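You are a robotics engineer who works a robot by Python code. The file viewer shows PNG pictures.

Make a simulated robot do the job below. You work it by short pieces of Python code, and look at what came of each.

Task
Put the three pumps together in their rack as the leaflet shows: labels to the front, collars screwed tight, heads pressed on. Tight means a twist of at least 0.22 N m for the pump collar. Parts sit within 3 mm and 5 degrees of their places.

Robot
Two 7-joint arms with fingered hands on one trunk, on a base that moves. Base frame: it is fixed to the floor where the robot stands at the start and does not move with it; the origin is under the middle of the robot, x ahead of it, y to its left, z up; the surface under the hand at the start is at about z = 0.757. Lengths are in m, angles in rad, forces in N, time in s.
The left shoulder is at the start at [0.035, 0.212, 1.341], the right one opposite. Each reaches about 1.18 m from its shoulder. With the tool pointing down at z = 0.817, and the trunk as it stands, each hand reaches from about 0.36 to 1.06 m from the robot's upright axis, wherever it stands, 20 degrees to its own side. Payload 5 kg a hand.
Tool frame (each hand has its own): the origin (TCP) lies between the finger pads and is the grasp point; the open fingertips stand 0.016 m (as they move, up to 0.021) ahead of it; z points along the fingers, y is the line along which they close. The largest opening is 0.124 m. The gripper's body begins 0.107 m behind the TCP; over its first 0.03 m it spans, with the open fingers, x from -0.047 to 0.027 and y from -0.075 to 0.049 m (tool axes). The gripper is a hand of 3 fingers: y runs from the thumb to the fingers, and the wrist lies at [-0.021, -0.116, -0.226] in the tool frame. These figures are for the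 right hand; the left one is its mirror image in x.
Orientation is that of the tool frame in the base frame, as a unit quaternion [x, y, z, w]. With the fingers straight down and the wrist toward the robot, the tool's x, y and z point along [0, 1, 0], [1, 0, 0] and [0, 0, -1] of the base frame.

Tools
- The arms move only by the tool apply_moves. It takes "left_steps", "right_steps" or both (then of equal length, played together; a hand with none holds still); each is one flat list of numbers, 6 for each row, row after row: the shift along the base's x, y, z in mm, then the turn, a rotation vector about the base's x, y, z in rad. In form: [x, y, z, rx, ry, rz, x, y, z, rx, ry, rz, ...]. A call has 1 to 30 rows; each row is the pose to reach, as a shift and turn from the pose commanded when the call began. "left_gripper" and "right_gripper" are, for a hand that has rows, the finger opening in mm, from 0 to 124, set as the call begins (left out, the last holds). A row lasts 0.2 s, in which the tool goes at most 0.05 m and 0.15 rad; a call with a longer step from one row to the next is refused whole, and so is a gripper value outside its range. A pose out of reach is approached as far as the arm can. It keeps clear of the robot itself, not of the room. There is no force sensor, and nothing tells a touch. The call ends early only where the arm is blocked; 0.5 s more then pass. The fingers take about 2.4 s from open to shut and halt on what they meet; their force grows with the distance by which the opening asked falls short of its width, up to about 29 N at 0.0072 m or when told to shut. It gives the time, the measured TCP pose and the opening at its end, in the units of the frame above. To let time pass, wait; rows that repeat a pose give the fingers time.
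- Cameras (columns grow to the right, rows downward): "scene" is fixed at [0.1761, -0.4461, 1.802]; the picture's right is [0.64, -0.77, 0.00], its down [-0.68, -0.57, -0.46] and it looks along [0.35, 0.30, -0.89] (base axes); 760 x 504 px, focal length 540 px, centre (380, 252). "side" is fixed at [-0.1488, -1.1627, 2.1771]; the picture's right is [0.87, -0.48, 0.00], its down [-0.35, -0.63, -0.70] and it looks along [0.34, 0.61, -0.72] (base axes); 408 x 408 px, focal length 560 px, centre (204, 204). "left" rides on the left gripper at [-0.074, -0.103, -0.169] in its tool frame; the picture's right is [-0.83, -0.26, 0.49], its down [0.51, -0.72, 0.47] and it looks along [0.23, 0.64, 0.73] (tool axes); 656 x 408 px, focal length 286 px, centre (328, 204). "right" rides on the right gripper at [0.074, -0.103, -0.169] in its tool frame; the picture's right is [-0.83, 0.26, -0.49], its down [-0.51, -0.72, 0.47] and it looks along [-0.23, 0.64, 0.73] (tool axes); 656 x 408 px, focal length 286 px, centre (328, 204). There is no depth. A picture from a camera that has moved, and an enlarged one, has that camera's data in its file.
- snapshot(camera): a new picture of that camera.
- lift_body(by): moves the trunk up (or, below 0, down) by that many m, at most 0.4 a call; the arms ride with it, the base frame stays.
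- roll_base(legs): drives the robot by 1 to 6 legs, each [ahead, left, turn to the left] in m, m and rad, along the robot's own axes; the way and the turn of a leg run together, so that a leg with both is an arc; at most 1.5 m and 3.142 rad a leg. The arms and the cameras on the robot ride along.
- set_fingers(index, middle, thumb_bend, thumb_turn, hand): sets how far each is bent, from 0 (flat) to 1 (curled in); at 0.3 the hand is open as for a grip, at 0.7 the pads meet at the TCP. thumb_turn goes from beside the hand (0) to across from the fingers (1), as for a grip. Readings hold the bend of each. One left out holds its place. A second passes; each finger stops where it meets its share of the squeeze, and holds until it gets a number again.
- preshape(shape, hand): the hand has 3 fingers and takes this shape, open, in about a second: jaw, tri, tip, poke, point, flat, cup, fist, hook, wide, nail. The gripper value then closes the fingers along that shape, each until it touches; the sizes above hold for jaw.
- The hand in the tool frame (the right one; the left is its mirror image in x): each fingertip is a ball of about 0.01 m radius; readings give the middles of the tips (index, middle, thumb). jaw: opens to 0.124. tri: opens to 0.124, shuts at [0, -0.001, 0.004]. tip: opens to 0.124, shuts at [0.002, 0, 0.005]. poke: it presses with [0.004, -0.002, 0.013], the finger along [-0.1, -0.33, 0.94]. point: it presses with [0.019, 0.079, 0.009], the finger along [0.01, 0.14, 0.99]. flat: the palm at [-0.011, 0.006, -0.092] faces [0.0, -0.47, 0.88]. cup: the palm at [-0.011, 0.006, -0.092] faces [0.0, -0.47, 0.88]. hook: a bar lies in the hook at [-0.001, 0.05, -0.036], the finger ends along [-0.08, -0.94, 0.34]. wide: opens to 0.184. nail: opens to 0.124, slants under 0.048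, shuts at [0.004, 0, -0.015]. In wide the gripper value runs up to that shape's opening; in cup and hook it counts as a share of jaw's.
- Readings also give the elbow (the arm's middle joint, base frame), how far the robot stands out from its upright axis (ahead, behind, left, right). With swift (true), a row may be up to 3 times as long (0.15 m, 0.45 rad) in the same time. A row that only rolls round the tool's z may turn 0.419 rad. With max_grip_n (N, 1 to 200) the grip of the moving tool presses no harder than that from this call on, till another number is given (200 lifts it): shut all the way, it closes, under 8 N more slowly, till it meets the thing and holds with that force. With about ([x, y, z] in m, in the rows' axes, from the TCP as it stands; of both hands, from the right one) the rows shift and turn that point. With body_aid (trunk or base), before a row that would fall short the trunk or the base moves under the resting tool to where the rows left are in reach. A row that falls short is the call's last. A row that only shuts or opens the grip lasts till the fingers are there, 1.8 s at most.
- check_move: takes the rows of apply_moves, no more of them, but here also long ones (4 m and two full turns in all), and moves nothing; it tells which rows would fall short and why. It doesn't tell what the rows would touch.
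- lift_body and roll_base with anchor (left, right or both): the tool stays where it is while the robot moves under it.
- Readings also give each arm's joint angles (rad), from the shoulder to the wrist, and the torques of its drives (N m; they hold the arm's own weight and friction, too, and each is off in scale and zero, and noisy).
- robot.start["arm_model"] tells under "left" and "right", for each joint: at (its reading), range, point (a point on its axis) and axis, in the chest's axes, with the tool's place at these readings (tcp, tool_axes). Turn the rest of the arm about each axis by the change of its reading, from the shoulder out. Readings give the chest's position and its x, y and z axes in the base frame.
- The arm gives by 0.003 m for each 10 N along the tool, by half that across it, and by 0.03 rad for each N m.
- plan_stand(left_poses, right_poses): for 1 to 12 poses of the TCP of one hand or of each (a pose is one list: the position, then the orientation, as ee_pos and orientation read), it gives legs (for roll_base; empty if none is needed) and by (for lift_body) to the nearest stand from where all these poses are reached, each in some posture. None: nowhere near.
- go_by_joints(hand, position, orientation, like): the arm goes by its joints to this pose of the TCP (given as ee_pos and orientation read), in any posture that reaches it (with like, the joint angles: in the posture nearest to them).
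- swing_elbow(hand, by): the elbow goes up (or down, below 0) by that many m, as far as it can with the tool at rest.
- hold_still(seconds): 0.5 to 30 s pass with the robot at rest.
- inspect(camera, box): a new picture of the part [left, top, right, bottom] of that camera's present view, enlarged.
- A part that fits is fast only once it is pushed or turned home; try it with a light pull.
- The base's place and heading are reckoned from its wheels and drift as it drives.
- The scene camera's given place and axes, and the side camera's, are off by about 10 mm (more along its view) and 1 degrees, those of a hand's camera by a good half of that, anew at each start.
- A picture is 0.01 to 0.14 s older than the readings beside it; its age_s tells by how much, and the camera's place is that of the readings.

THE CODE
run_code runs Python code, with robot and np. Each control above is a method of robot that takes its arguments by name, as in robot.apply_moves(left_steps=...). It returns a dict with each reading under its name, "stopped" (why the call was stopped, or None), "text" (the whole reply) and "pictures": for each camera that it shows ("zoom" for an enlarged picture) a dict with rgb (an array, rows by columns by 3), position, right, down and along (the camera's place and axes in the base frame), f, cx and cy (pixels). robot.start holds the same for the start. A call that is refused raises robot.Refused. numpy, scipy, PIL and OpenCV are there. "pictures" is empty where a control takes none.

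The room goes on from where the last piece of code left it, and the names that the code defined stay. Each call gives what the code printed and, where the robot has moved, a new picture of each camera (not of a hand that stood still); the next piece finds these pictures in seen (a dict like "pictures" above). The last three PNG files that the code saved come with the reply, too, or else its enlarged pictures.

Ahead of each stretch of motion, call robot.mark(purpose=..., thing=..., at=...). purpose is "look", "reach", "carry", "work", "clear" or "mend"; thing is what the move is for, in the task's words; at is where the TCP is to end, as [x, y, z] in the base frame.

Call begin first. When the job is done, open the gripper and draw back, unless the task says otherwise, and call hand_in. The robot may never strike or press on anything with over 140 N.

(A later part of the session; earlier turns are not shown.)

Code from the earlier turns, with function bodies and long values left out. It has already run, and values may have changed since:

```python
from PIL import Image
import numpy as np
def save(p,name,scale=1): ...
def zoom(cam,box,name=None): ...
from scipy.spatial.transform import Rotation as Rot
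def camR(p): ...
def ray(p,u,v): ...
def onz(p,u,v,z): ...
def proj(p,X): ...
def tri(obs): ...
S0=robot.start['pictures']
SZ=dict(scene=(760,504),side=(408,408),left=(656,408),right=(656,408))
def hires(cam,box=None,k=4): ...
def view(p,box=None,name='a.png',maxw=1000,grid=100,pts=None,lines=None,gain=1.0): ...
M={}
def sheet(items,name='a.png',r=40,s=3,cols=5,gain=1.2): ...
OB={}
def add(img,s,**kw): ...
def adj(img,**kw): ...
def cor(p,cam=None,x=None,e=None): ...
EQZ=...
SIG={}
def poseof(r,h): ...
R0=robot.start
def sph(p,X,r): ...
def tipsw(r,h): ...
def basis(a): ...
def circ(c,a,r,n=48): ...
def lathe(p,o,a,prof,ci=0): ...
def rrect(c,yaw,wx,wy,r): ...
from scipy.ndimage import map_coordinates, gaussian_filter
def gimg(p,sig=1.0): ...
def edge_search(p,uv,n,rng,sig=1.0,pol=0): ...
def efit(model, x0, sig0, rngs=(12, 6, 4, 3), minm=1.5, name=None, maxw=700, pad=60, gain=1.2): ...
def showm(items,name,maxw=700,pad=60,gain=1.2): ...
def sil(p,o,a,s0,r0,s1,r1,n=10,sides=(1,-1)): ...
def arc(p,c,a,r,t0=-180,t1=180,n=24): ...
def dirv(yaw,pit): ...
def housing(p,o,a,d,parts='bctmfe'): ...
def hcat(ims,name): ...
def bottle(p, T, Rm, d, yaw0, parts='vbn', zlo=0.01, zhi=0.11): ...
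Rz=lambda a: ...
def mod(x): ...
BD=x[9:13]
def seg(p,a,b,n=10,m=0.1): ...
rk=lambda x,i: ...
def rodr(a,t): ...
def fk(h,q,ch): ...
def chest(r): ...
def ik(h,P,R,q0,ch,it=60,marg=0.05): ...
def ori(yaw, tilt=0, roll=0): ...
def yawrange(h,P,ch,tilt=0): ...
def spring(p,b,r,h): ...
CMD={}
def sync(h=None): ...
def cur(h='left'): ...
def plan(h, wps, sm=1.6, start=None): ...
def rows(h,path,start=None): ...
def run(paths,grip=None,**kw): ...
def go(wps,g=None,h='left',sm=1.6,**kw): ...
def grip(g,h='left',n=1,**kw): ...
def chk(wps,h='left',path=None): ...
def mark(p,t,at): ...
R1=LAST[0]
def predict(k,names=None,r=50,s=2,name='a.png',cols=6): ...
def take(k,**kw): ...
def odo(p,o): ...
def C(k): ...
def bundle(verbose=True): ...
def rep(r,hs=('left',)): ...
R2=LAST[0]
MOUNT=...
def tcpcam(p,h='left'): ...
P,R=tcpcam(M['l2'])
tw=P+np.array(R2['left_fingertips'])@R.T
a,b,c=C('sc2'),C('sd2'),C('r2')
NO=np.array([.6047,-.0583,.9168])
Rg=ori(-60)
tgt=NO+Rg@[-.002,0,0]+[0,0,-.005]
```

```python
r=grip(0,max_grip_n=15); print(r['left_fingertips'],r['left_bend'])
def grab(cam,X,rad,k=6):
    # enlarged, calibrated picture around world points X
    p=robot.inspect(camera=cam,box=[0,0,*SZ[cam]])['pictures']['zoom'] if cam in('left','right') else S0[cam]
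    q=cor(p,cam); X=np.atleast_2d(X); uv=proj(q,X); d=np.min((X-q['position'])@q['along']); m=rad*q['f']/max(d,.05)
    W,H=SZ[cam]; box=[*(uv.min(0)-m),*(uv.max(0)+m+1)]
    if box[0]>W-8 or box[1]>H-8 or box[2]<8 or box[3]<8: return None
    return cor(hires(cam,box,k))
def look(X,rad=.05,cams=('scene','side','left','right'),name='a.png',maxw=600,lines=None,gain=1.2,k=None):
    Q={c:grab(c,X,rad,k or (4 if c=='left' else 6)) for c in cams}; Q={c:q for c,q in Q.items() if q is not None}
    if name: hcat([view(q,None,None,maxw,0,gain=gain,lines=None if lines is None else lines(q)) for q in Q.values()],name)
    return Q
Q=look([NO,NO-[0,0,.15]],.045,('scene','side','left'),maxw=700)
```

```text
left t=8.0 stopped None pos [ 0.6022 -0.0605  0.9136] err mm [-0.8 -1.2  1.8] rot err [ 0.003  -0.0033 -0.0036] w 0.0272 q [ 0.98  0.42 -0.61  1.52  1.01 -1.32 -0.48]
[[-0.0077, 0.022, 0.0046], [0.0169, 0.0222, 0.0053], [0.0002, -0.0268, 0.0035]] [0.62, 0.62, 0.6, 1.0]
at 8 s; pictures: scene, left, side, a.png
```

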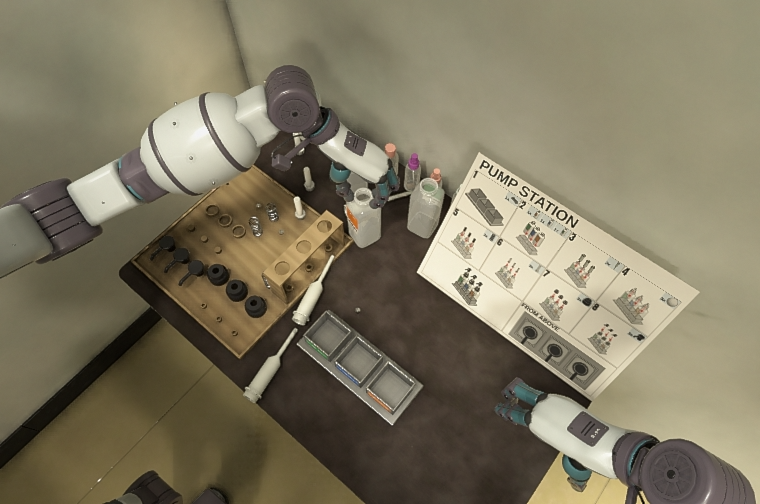

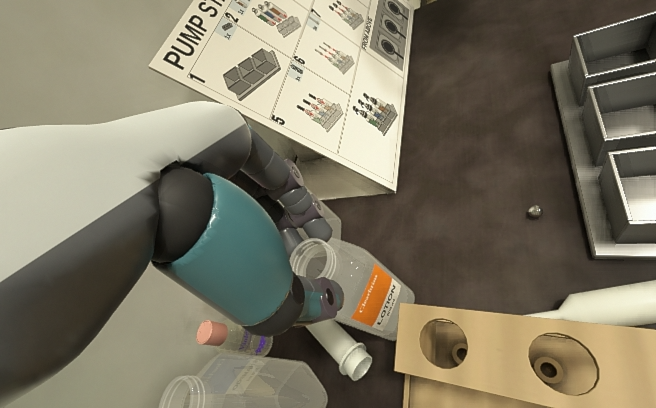

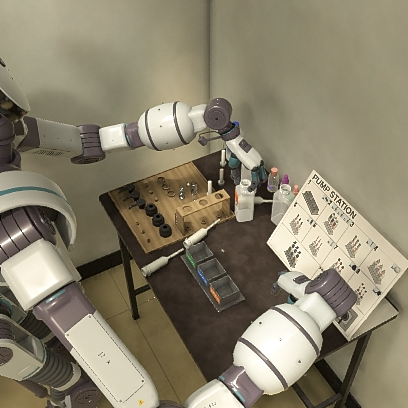

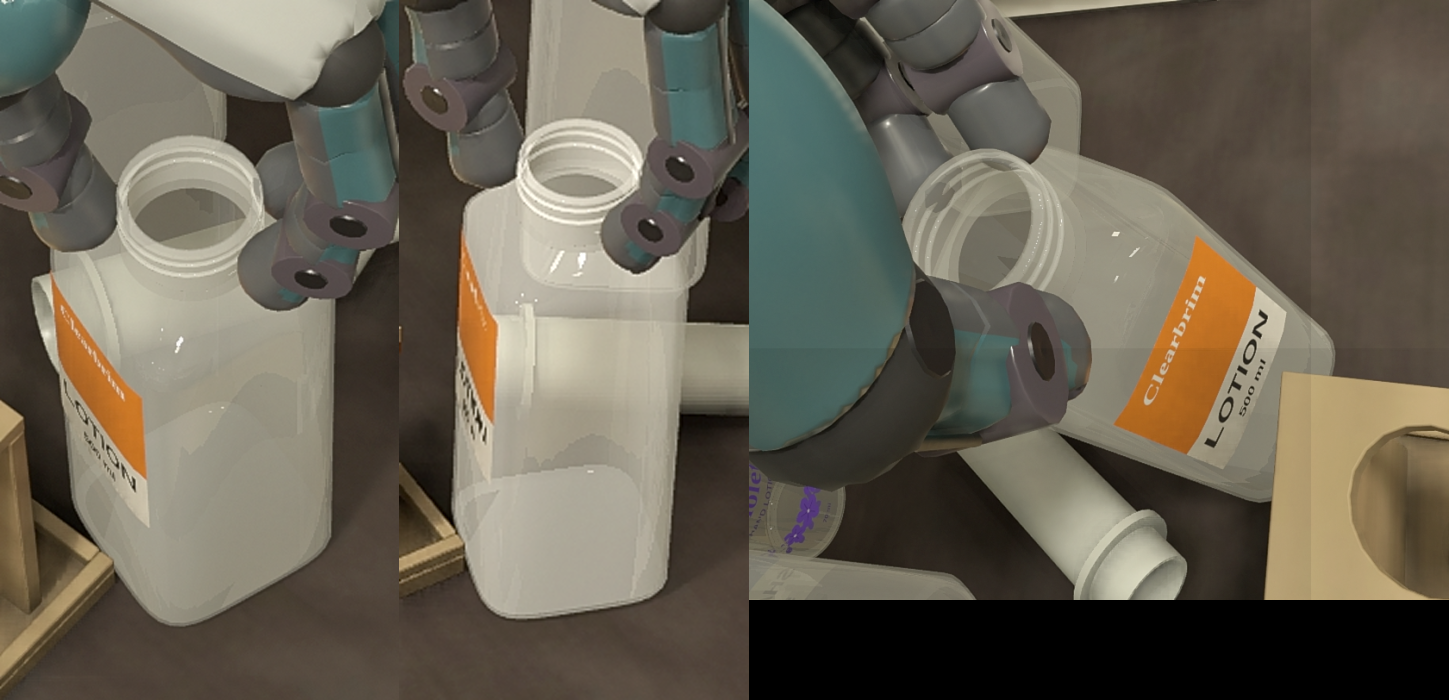

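```python
def disp2(Q,maxw,c,u,v):
    x0=0
    for k,q in Q.items():
        s=maxw/max(q['rgb'].shape[:2]); w=round(q['rgb'].shape[1]*s)
        if k==c: return (q,(u-x0)/s,v/s)
        x0+=w
P,R=tcpcam(robot.inspect(camera='left',box=[0,0,656,408])['pictures']['zoom']); print(P)
for n,(s1,s2,l) in dict(iPIP=((347,226),(679,167),None),iDIP=((310,279),(651,230),(1000,33)),tIP=((12,185),(434,97),(1040,349))).items():
    o=[disp2(Q,700,'scene',*s1),disp2(Q,700,'side',*s2)]+([disp2(Q,700,'left',*l)] if l else [])
    X,e=tri(o); print(n,(R.T@(X-P)*1000).round(1),np.round(np.array(e)*1000,1))
POCK={'green':np.array([.3758,-.1594]),'blue':np.array([.3758,-.2375]),'orange':np.array([.3758,-.3156])}
Rp=Rz(.3208)@Rg; off=Rp@np.array([.004,-.002,0])
T=np.r_[POCK['orange']-off[:2],.972]
mark('carry','orange bottle',[*T[:2],.92])
p0=CMD['left'][0]
r=go([(p0+[0,0,.04],None,.02),((.575,-.13,.99),Rz(.1)@Rg),(T+[.02,.02,.015],Rp),(T,Rp,.02)])
def fitbottle(Q,T0,yaw0,parts,name='b.png',rngs=(24,12,6,4,3)):
    def mod(x):
        it=[]
        for c,pp in parts.items():
            if c in Q: it+=bottle(Q[c],x[:3],Rot.from_rotvec([x[3],x[4],0]).as_matrix()@Rz(x[5]),BD,Rz(yaw0),pp)
        return it
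    x=efit(mod,[*T0,0,0,yaw0],[.005]*3+[.05]*3,rngs=rngs,name=name,maxw=600,pad=30); print('bottle',x); return x
Q=look([T,T-[0,0,.15]],.045,name=None)
xb=fitbottle(Q,[*POCK['orange'],T[2]-.9118+.7625],0,dict(scene='vb',side='vb',right='vb',left='vb'))
```

```text
[ 0.6031 -0.059   0.9135]
iPIP [-23.5  41.1 -41.6] [0.3 0.3]
iDIP [-20.3  32.6 -11.6] [0.7 0.4 0.6]
tIP [-13.5 -39.4 -21.7] [0.2 0.2 0.4]
left t=11.2 stopped None pos [ 0.3754 -0.3195  0.9723] err mm [0.8 0.4 0.3] rot err [ 0.      0.     -0.0021] w 0.0272 q [ 0.94  0.19 -0.99  2.03  0.44 -1.58  0.5 ]
 fit: n=161/166 med=0.54px inl=0.93
bottle [ 0.3777 -0.3177  0.8203 -0.0007  0.0018 -0.0013]
at 11 s; pictures: scene, left, side, b.png
```

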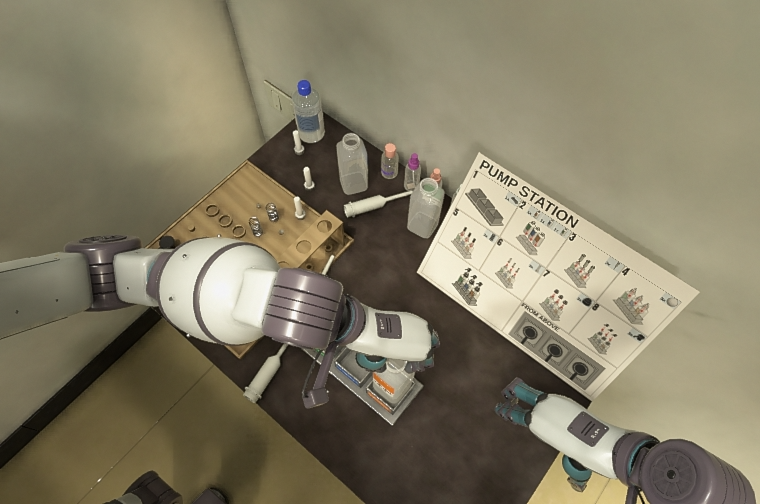

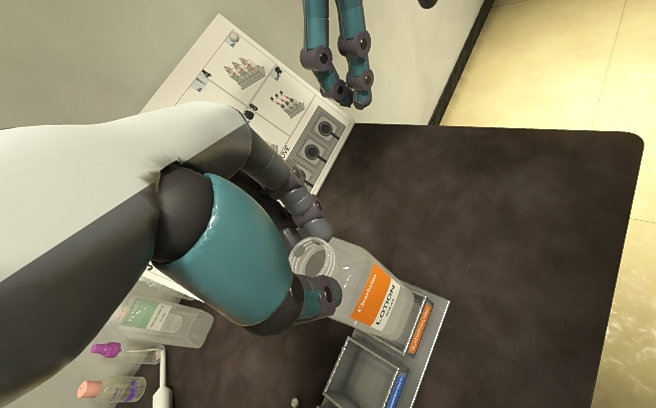

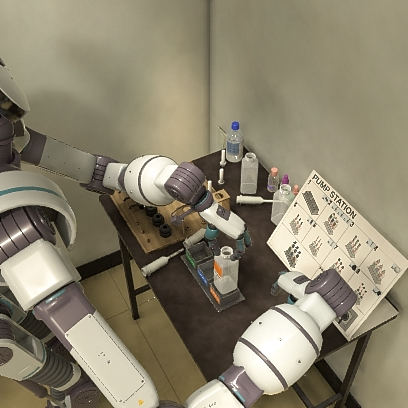

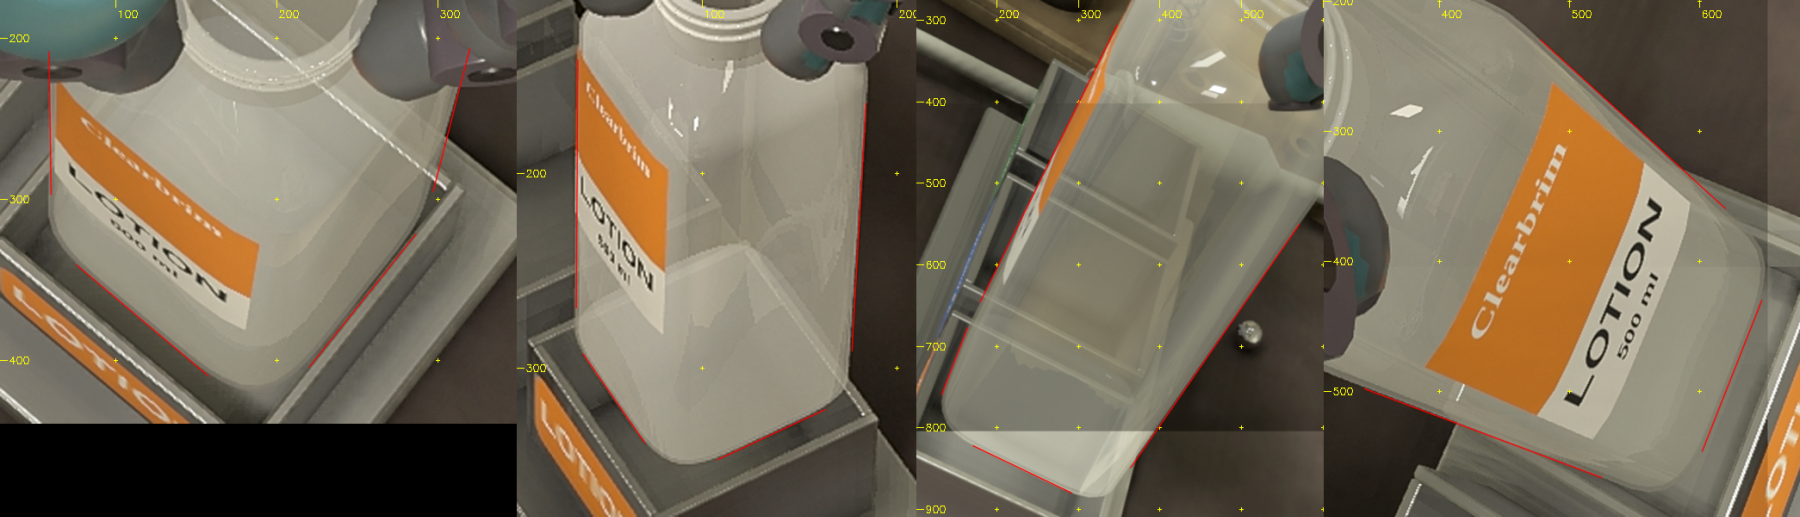

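```python
qs=C('sc0'); s=1400/840
for (u,v),xy in [((365,160),(.4055,-.1297)),((660,400),(.4055,-.2078)),((965,652),(.4055,-.2859))]:
    o,d=ray(qs,1060+u/s,1400+v/s); t=((np.array(xy)-o[:2])@d[:2])/(d[:2]@d[:2]); print(o+t*d)
d=np.r_[POCK['orange']-xb[:2],0]; p0=CMD['left'][0]+d
r=go([(p0-[0,0,.003],None,.005),(p0-[0,0,.02],None,.008),(p0-[0,0,.044],None,.012)])
T=CMD['left'][0]
Q=look([T,T-[0,0,.15]],.045,name=None)
xb=fitbottle(Q,[*POCK['orange'],xb[2]-.044],0,dict(scene='v',side='vn',right='vn',left='v'),rngs=(8,6,4,3))
```

```text
[ 0.406 -0.13   0.768]
[ 0.4059 -0.2082  0.769 ]
[ 0.4055 -0.2859  0.7691]
left t=13.0 stopped None pos [ 0.3736 -0.3164  0.9284] err mm [0.8 1.4 0.4] rot err [-0.0008  0.0018 -0.0057] w 0.0271 q [ 0.89  0.22 -1.02  2.    0.41 -1.5   0.49]
 fit: n=117/124 med=0.50px inl=0.88
bottle [ 0.3762 -0.3134  0.7771  0.0087  0.0009 -0.0021]
at 13 s; pictures: scene, left, side, b.png
```

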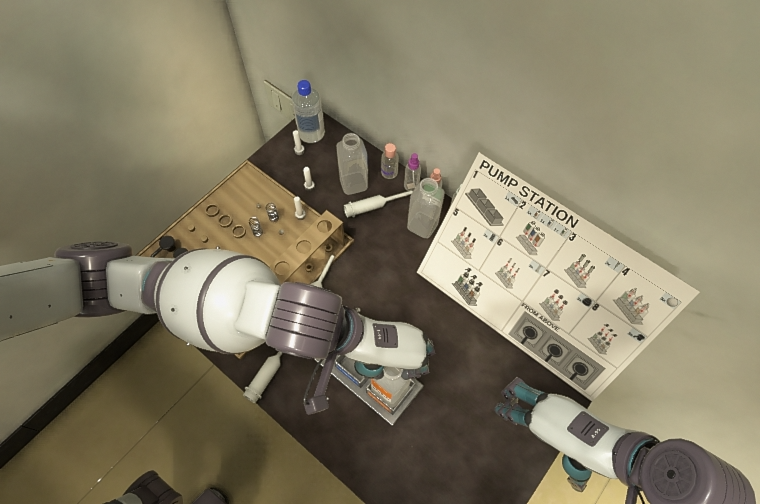

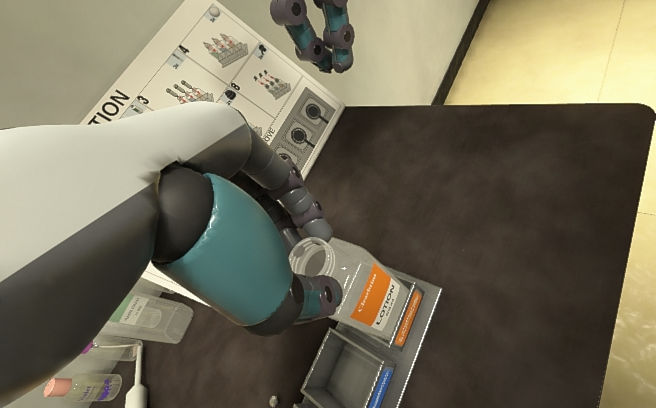

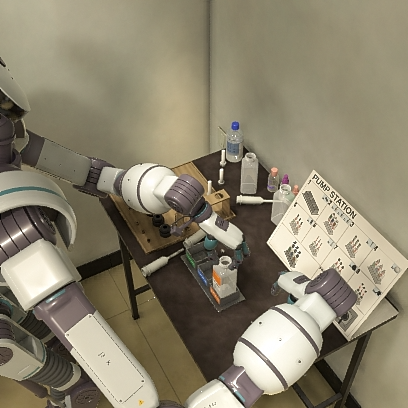

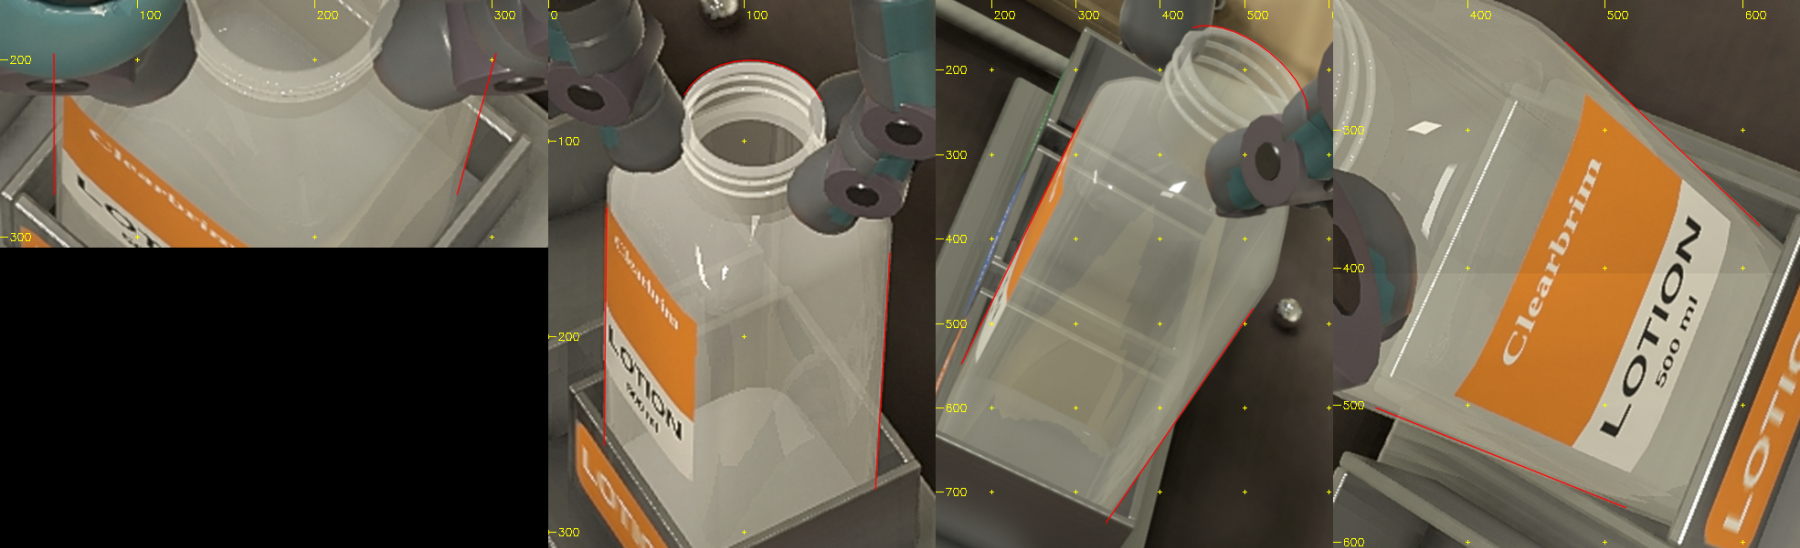

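```python
p0=CMD['left'][0]
go([(p0-[0,.0005,.0035],None,.004)],sm=1)
mark('clear','orange bottle',CMD['left'][0]+[0,0,.05])
grip(48)
NB=np.array([.6906,.0494,.9168]); Rg=ori(0)
tgt=NB+Rg@[-.003,0.001,0]+[0,0,-.005]
mark('reach','blue bottle',tgt)
p0=CMD['left'][0]
r=go([(p0+[0,0,.05],None,.025),((.55,-.10,.99),ori(-20)),(tgt+[0,0,.05],Rg),(tgt,Rg,.02)],g=52)
Q=look([NB,NB-[0,0,.05]],.05,('scene','side','left'),maxw=600,lines=lambda q:[proj(q,circ(NB,[0,0,1],.0177))]+[sph(q,X,.01) for X in tipsw(r,'left')])
```

```text
left t=13.9 stopped None pos [ 0.3734 -0.3187  0.9253] err mm [ 0.6 -0.4  0.8] rot err [ 0.      0.     -0.0021] w 0.0271 q [ 0.89  0.22 -1.03  2.    0.4  -1.49  0.49]
left t=15.3 stopped None pos [ 0.3734 -0.3184  0.9255] err mm [ 0.6 -0.1  1. ] rot err [ 0.      0.     -0.0021] w 0.0476 q [ 0.89  0.22 -1.03  2.    0.4  -1.49  0.49]
left t=19.4 stopped None pos [0.6927 0.0471 0.9111] err mm [ 1.1  0.7 -0.7] rot err [ 0.0057  0.     -0.0057] w 0.052 q [ 1.01  0.45 -0.65  1.47  0.44 -1.3   0.54]
at 19 s; pictures: scene, left, side, a.png
```

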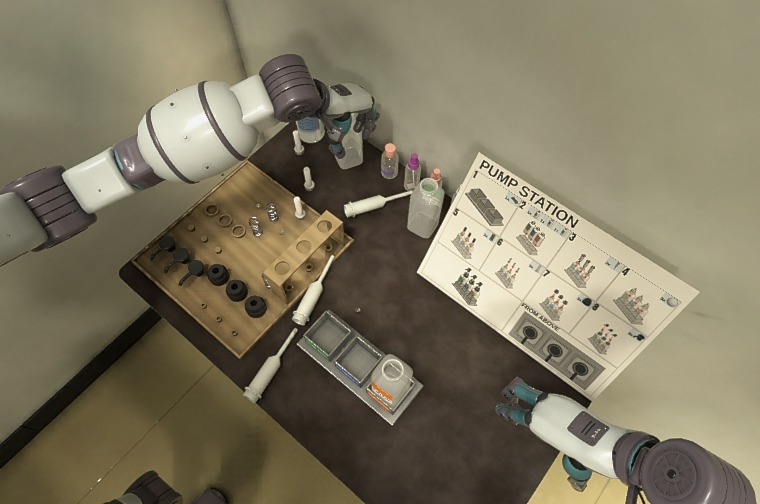

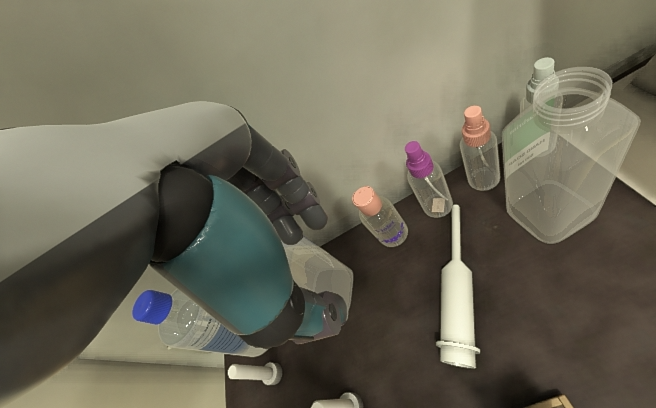

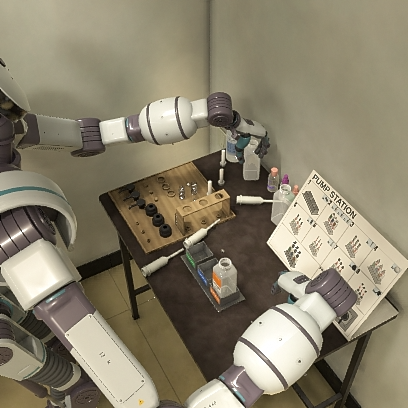

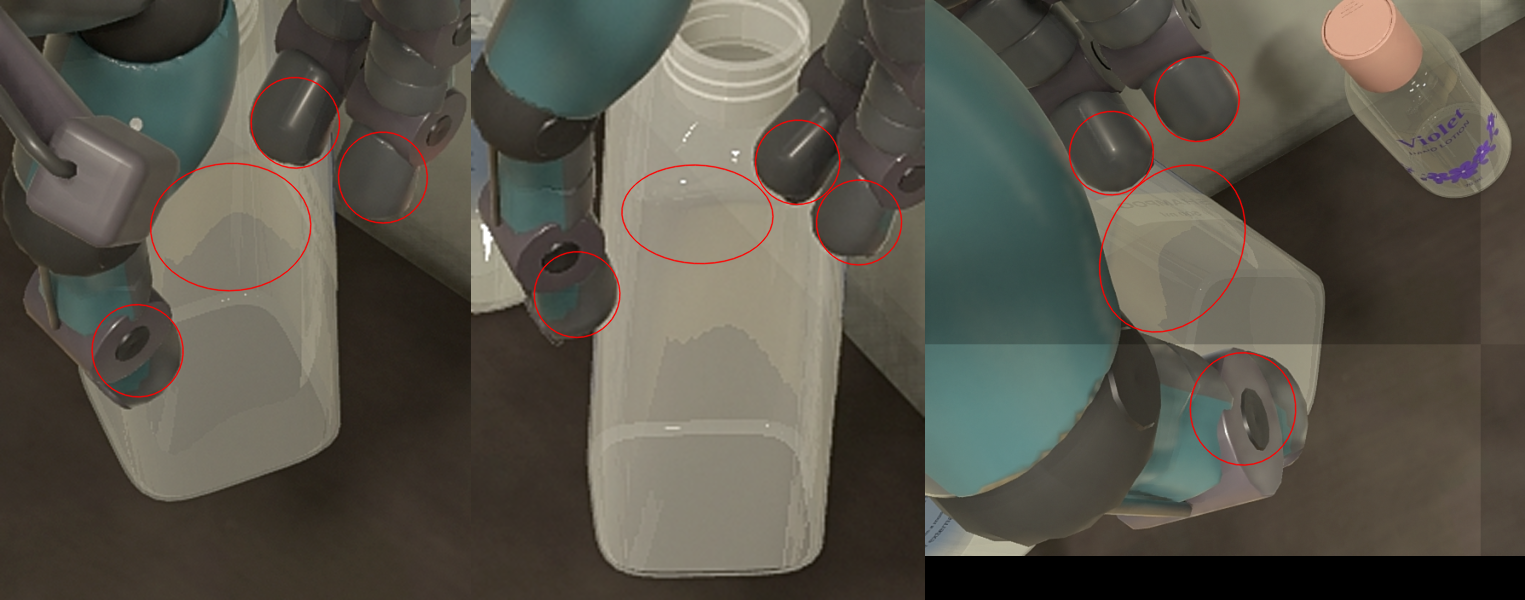

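```python
path=plan('left',[(p0+[0,0,.05],None,.025),((.55,-.10,.99),ori(-20)),(tgt+[0,0,.05],Rg),(tgt,Rg,.02)],start=(p0,Rp))
print(np.array([p for p,_ in path]))
print(r['text'])
Q=look([NB+[.04,.04,.03],NB+[.04,.04,-.15]],.09,('scene','side','right','left'),name=None)
view(Q['scene'],None,'a.png',900);view(Q['side'],None,'b.png',900);view(Q['right'],None,'c.png',900)
```

```text
[[ 0.3728 -0.3183  0.9323]
 [ 0.3728 -0.3183  0.9526]
 [ 0.3796 -0.3099  0.9705]
 [ 0.3992 -0.2858  0.9768]
 [ 0.4234 -0.2559  0.9789]
 [ 0.4476 -0.2261  0.981 ]
 [ 0.4718 -0.1963  0.9832]
 [ 0.4961 -0.1664  0.9853]
 [ 0.5203 -0.1366  0.9874]
 [ 0.5448 -0.1071  0.9885]
 [ 0.5705 -0.0788  0.9859]
 [ 0.597  -0.0514  0.9806]
 [ 0.6235 -0.024   0.9754]
 [ 0.65    0.0034  0.9701]
 [ 0.6756  0.0298  0.9643]
 [ 0.6898  0.0446  0.9526]
 [ 0.6916  0.0464  0.9343]
 [ 0.6916  0.0464  0.918 ]
 [ 0.6916  0.0464  0.9118]]
time_s: 19.4
left_ee_pos: [0.6927, 0.0471, 0.9111]
left_orientation: [0.709, 0.705, 0.002, -0.002]
left_gripper_width: 0.052
left_shape: jaw
left_bend: [0.53, 0.54, 0.53, 1.0]
left_fingertips: [[-0.0087, 0.0366, 0.0049], [0.0162, 0.0352, 0.0043], [0.0002, -0.036, 0.0033]]
left_joint angles: [1.012, 0.45, -0.646, 1.473, 0.435, -1.302, 0.538]
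left_joint torques: [41.26, 7.65, 10.01, 13.73, -0.82, 1.18, 0.0]
left_elbow: [0.1962, 0.2711, 1.0358]
right_ee_pos: [0.4206, -0.558, 0.9599]
right_orientation: [0.088, 0.996, 0.0, 0.0]
right_gripper_width: 0.1238
right_shape: jaw
right_bend: [0.3, 0.3, 0.3, 0.97]
right_fingertips: [[0.0085, 0.0714, 0.0042], [-0.0165, 0.0723, 0.0044], [-0.0001, -0.0722, 0.0021]]
right_joint angles: [0.585, 0.991, -0.175, 1.707, 1.628, -1.538, -1.119]
right_joint torques: [24.42, 28.69, 14.19, 7.86, 1.27, 0.38, 0.14]
right_elbow: [-0.0084, -0.7399, 1.099]
left joints allow a turn about the tool's z of: [2.094, -2.443]
trunk travel left (down, up): [-0.525, 0.038]
robot x, y, heading: [-0.1577, -0.128, -0.004]
stands out: [0.933, 0.26, 0.495, 0.7]
chest position: [-0.1438, -0.1293, 1.3456]
chest axes: [[0.9646, -0.0021, -0.2636], [0.0021, 1.0, 0.0], [0.2636, -0.0005, 0.9646]]
at 19 s; pictures: a.png, b.png, c.png
```

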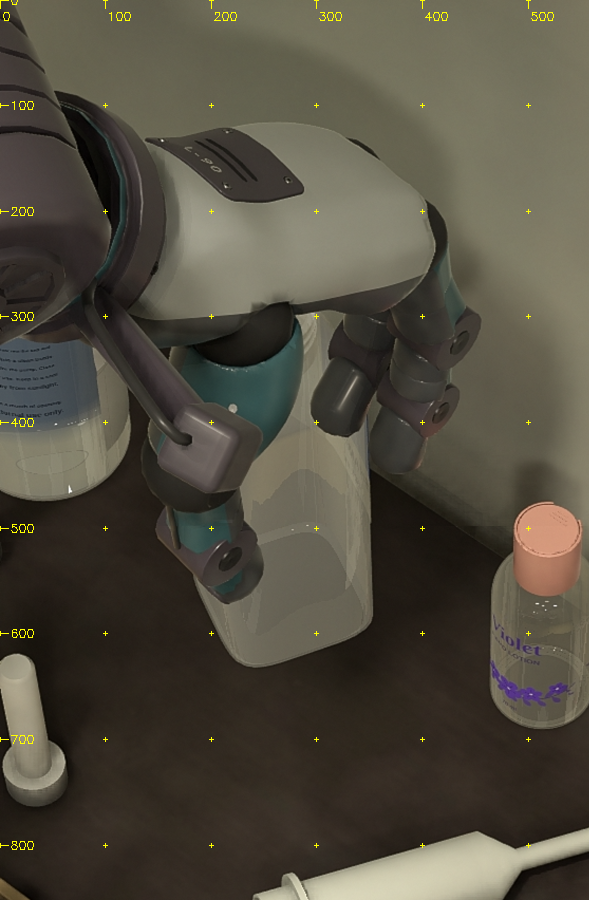

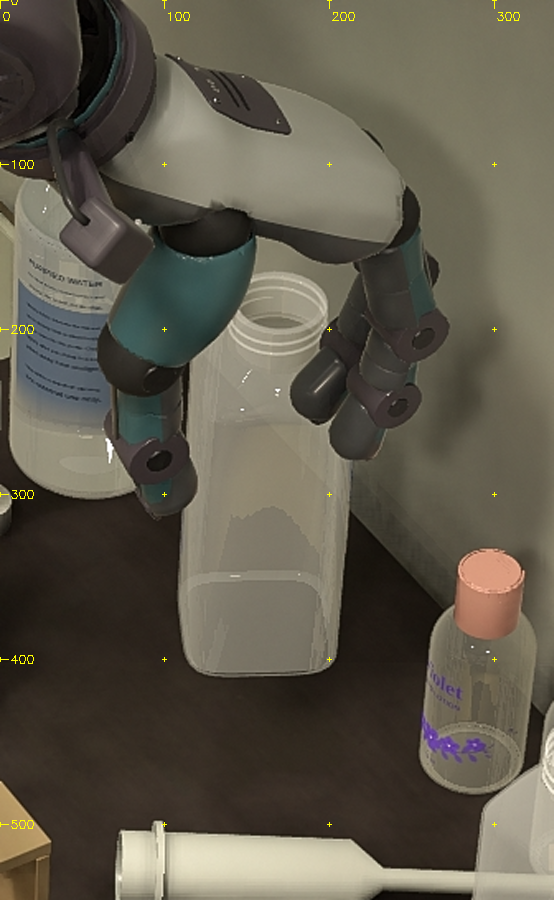

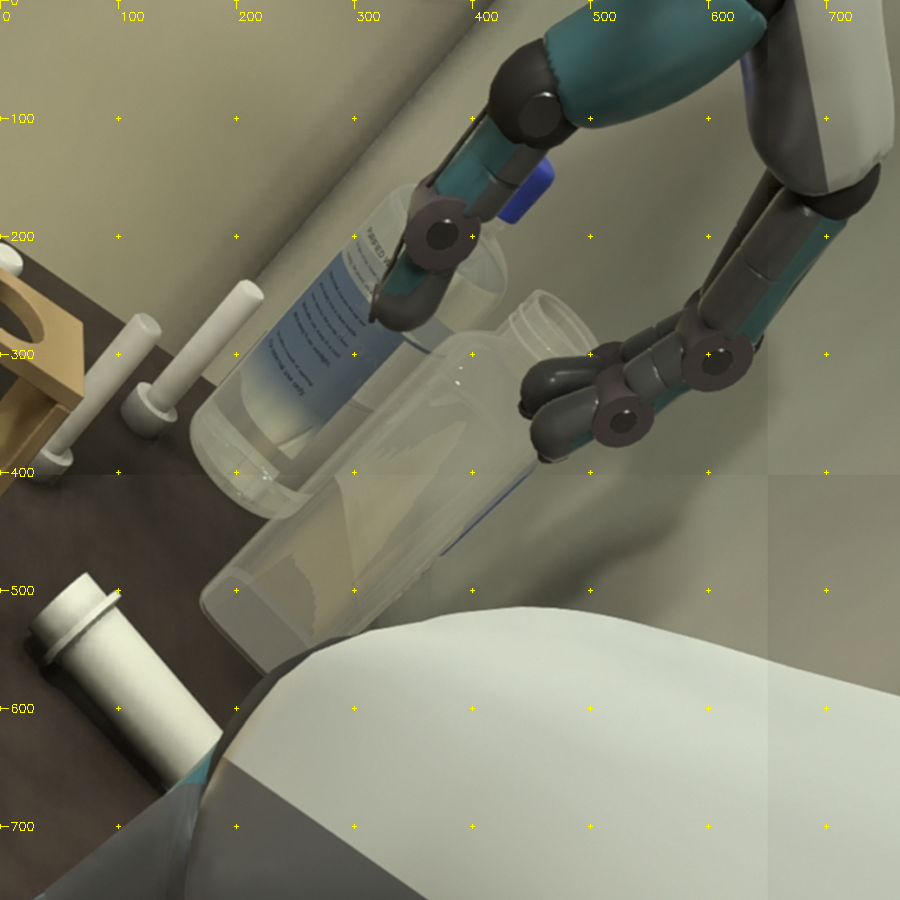

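```python
X=onz(Q['side'],278/1.65,304/1.65,.9168); print(X)
xb=fitbottle(Q,[X[0],X[1],.7625],-.55,dict(scene='vb',side='vbn',right='vn',left='b'),name='a.png')
# has anything else moved?
M['sc3']=hires('scene',[115,70,490,440],6)
a=M['sc0']['rgb'].astype(float);b=M['sc3']['rgb'].astype(float)
def diffview(a,b,name):
    ga=gaussian_filter(a.mean(2),1.5);gb=gaussian_filter(b.mean(2),1.5)
    D=np.stack([ga,gb,gb],-1).clip(0,255); Image.fromarray((255*(D/255)**.8).astype(np.uint8)).resize((1300,int(1300*D.shape[0]/D.shape[1])),Image.LANCZOS).save(name)
diffview(a,b,'b.png')
```

```text
[0.7358 0.1038 0.9168]
 fit: n=136/160 med=0.55px inl=0.76
bottle [ 0.7359  0.1028  0.7612 -0.1092  0.0691 -0.4921]
at 19 s; pictures: a.png, b.png
```

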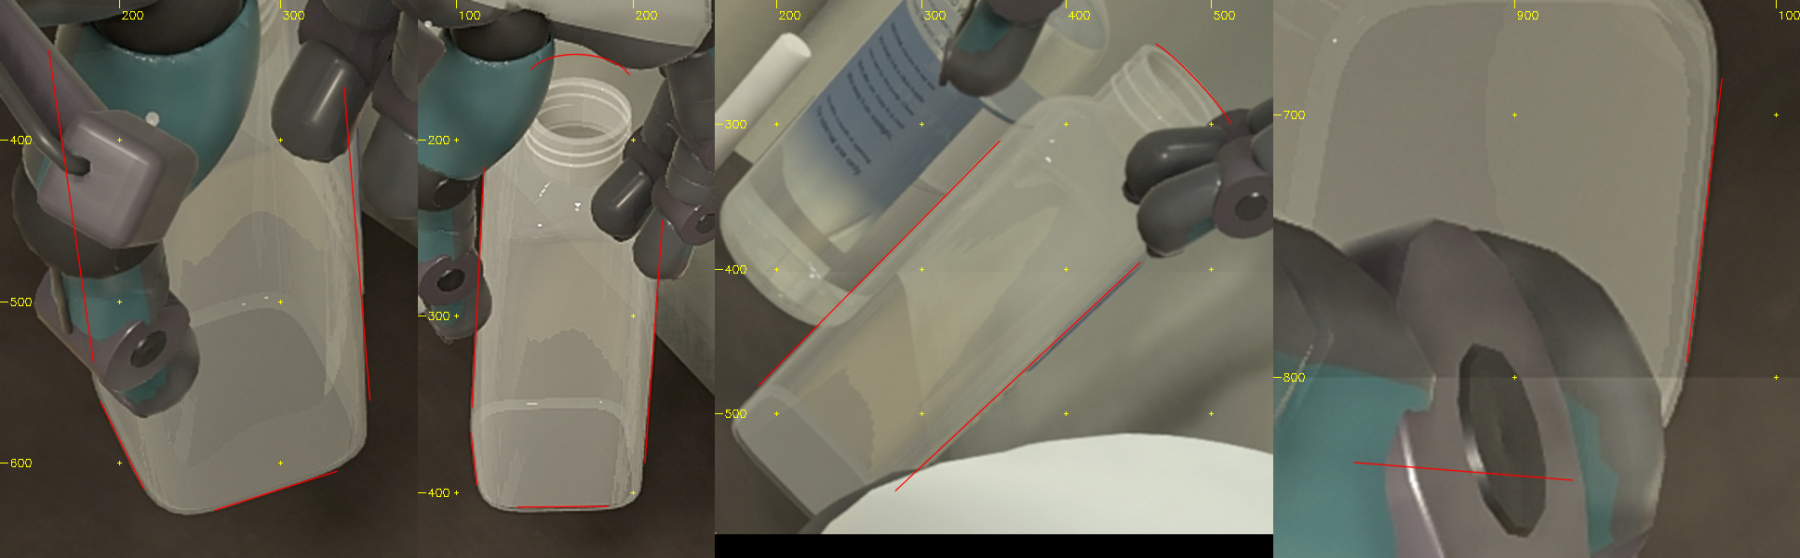

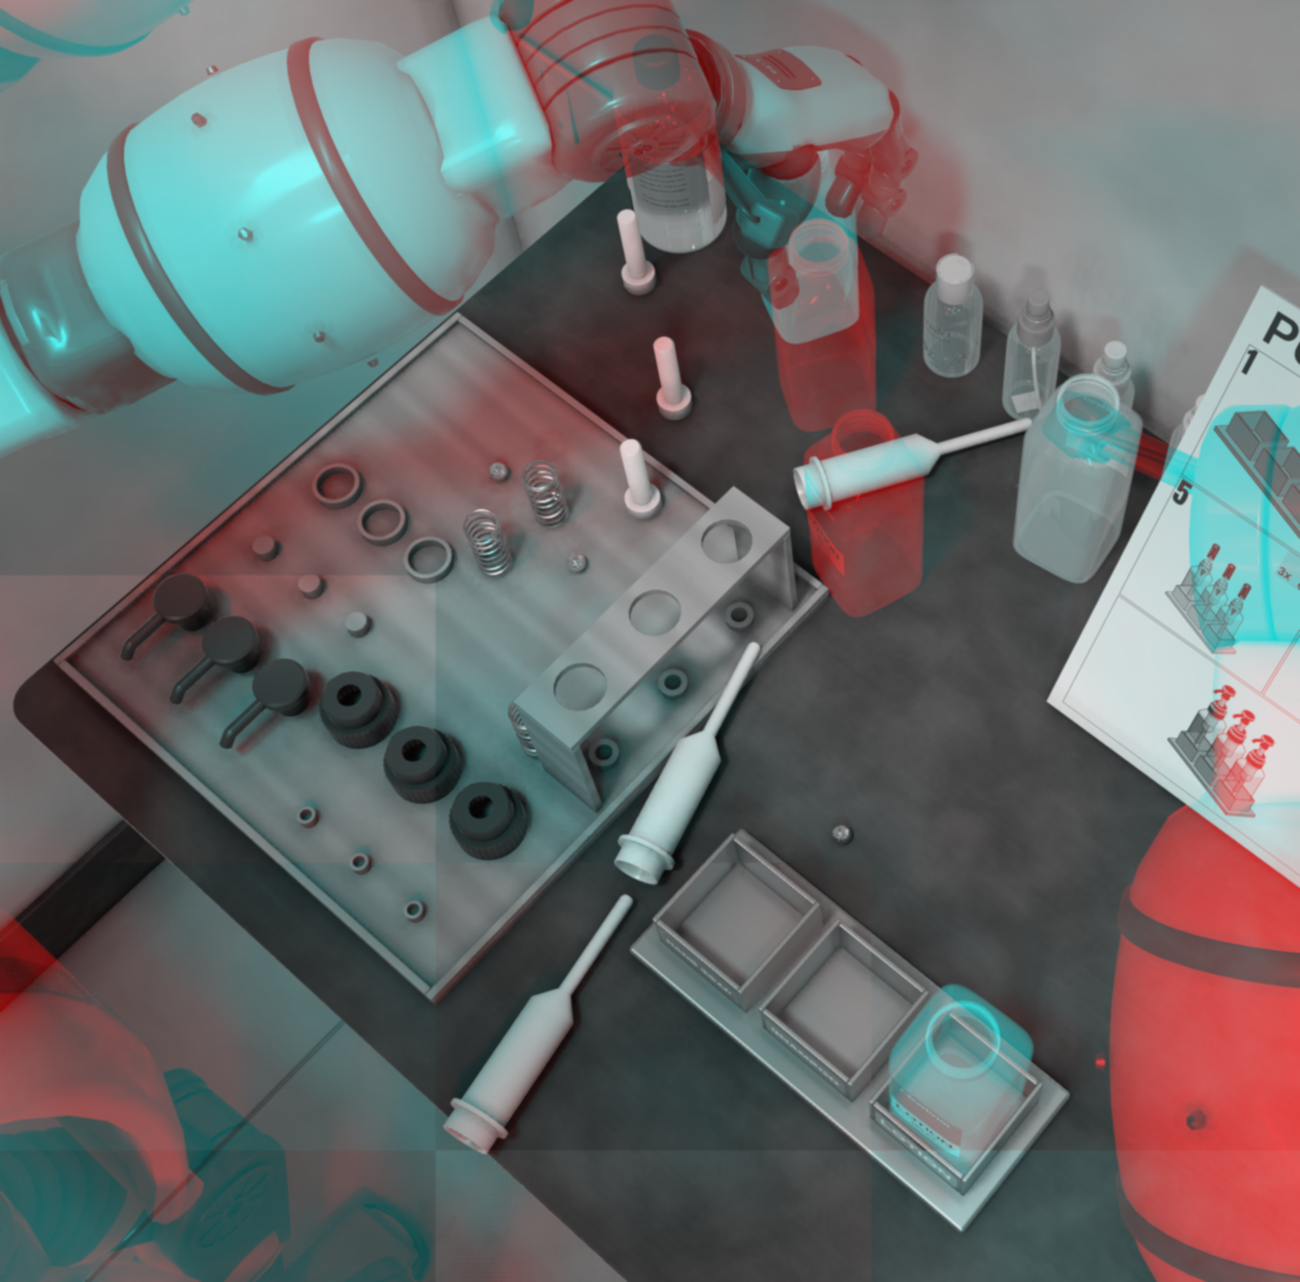

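```python
print(tri([(Q['side'],278/1.65,304/1.65),(Q['right'],567/1.182,325/1.182)]))
def fitbottle(Q,T0,yaw0,parts,name='b.png',rngs=(24,12,6,4,3),tilt=.05,sz=.005):
    def mod(x):
        it=[]
        for c,pp in parts.items():
            if c in Q: it+=bottle(Q[c],x[:3],Rot.from_rotvec([x[3],x[4],0]).as_matrix()@Rz(x[5]),BD,Rz(yaw0),pp)
        return it
    x=efit(mod,[*T0,0,0,yaw0],[.005,.005,sz,tilt,tilt,.05],rngs=rngs,name=name,maxw=600,pad=30); print('bottle',x); return x
xb=fitbottle(Q,[.7358,.1038,.7615],-.52,dict(scene='vb',side='vbn',right='vn',left='b'),name='a.png',rngs=(8,5,4,3),tilt=.003)
```

```text
(array([0.7364, 0.1045, 0.9161]), [np.float64(0.00017681633064254624), np.float64(0.00017681633064277983)])
 fit: n=138/160 med=0.57px inl=0.86
bottle [ 0.7366  0.1046  0.7621 -0.0003  0.0005 -0.4878]
at 19 s; pictures: a.png
```

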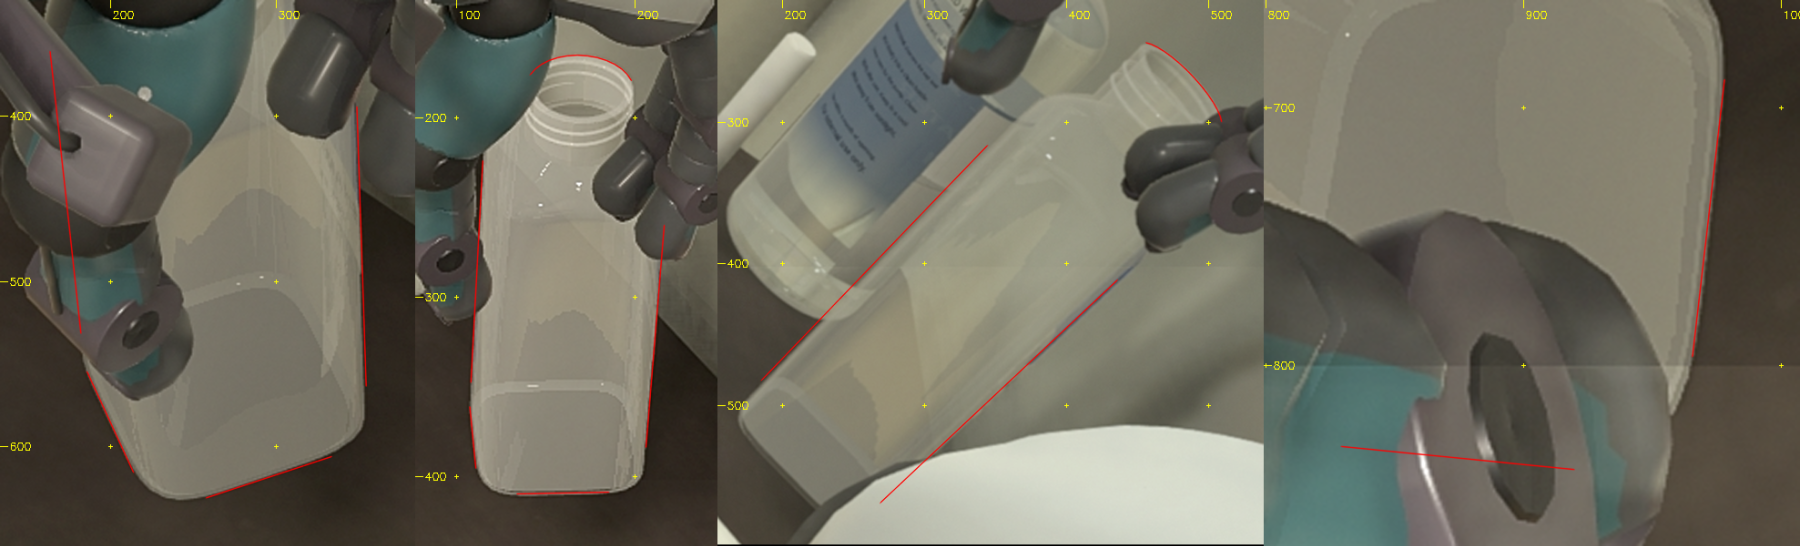

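```python
def handspheres(w,h='left',tips=None):
    # sphere model of the hand (tool frame, m) at opening w (m), jaw shape
    t=(w*1000/2+10.3); a=t-41; 
    ti=np.array([-8,t,4.8]);tm=np.array([16,t,4.8]);tt=np.array([0.3,-t,3])
    I=[(ti,10),((-9,48.3+.84*a,-14.1-.13*a),11),((-10.5,52.5+.61*a,-45.3-.2*a),13),((-17,37,-99),13)]
    Mi=[(tm,10),((16,56+.84*a,-12-.1*a),11),((16,67+.6*a,-45-.2*a),13),((12,42.7,-103),14)]
    T=[(tt,10.5),((0,-51.8-.85*a,-22.7),13),((-1,-54-.5*a,-64),14.5),((-8,-43-.25*a,-95),20),((-15,-32.5,-125),18)]
    S=[]
    for ch in(I,Mi,T):
        for (p,r),(p2,r2) in zip(ch[:-1],ch[1:]):
            for s in np.linspace(0,1,5)[:-1]: S.append([*(np.array(p)*(1-s)+np.array(p2)*s),r*(1-s)+r2*s])
        S.append([*ch[-1][0],ch[-1][1]])
    for x in(-14,2,20):
        for y,z in[(25,-110),(0,-125),(-25,-143),(-50,-162)]: S.append([x,y,z,18])
    S+=[[18,-75,-190,50],[21,-116,-226,62],[-74,-103,-169,26],[-55,-100,-185,15]]
    S=np.array(S,float)/1000
    if h=='right': S[:,0]*=-1
    return S
NB=np.array([.7366,.1046,.9168]); Rg=ori(45)
tgt=NB+Rg@[-.003,0.001,0]+[0,0,-.005]
S=handspheres(.052); W=tgt+S[:,:3]@Rg.T; print('max x',(W[:,0]+S[:,3]).max())
p0=CMD['left'][0]
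wp=[(p0+[0,0,.04],None,.02),(tgt+[0,0,.04],Rg)]
c=chk(wp+[(tgt,Rg)])
mark('reach','blue bottle',tgt)
if 'every row' in c['text']:
    r=go(wp)
    Q=look([NB,NB-[0,0,.05]],.05,('scene','side','left'),maxw=600,lines=lambda q:[proj(q,circ(NB,[0,0,1],.0177))]+[sph(q,X,.01) for X in tipsw(r,'left')])
```

```text
max x 0.7949488791978369
11 rows: every row is in reach
left fingertips at the last pose, as now bent (base frame): [[0.772, 0.122, 0.907], [0.754, 0.139, 0.908], [0.715, 0.078, 0.909]]
left t=21.8 stopped None pos [0.7397 0.1036 0.9539] err mm [0.3 0.4 2.1] rot err [-0.0045 -0.0003  0.0014] w 0.052 q [ 1.14  0.3  -0.59  1.26  0.06 -1.64  1.12]
at 22 s; pictures: scene, left, side, a.png
```

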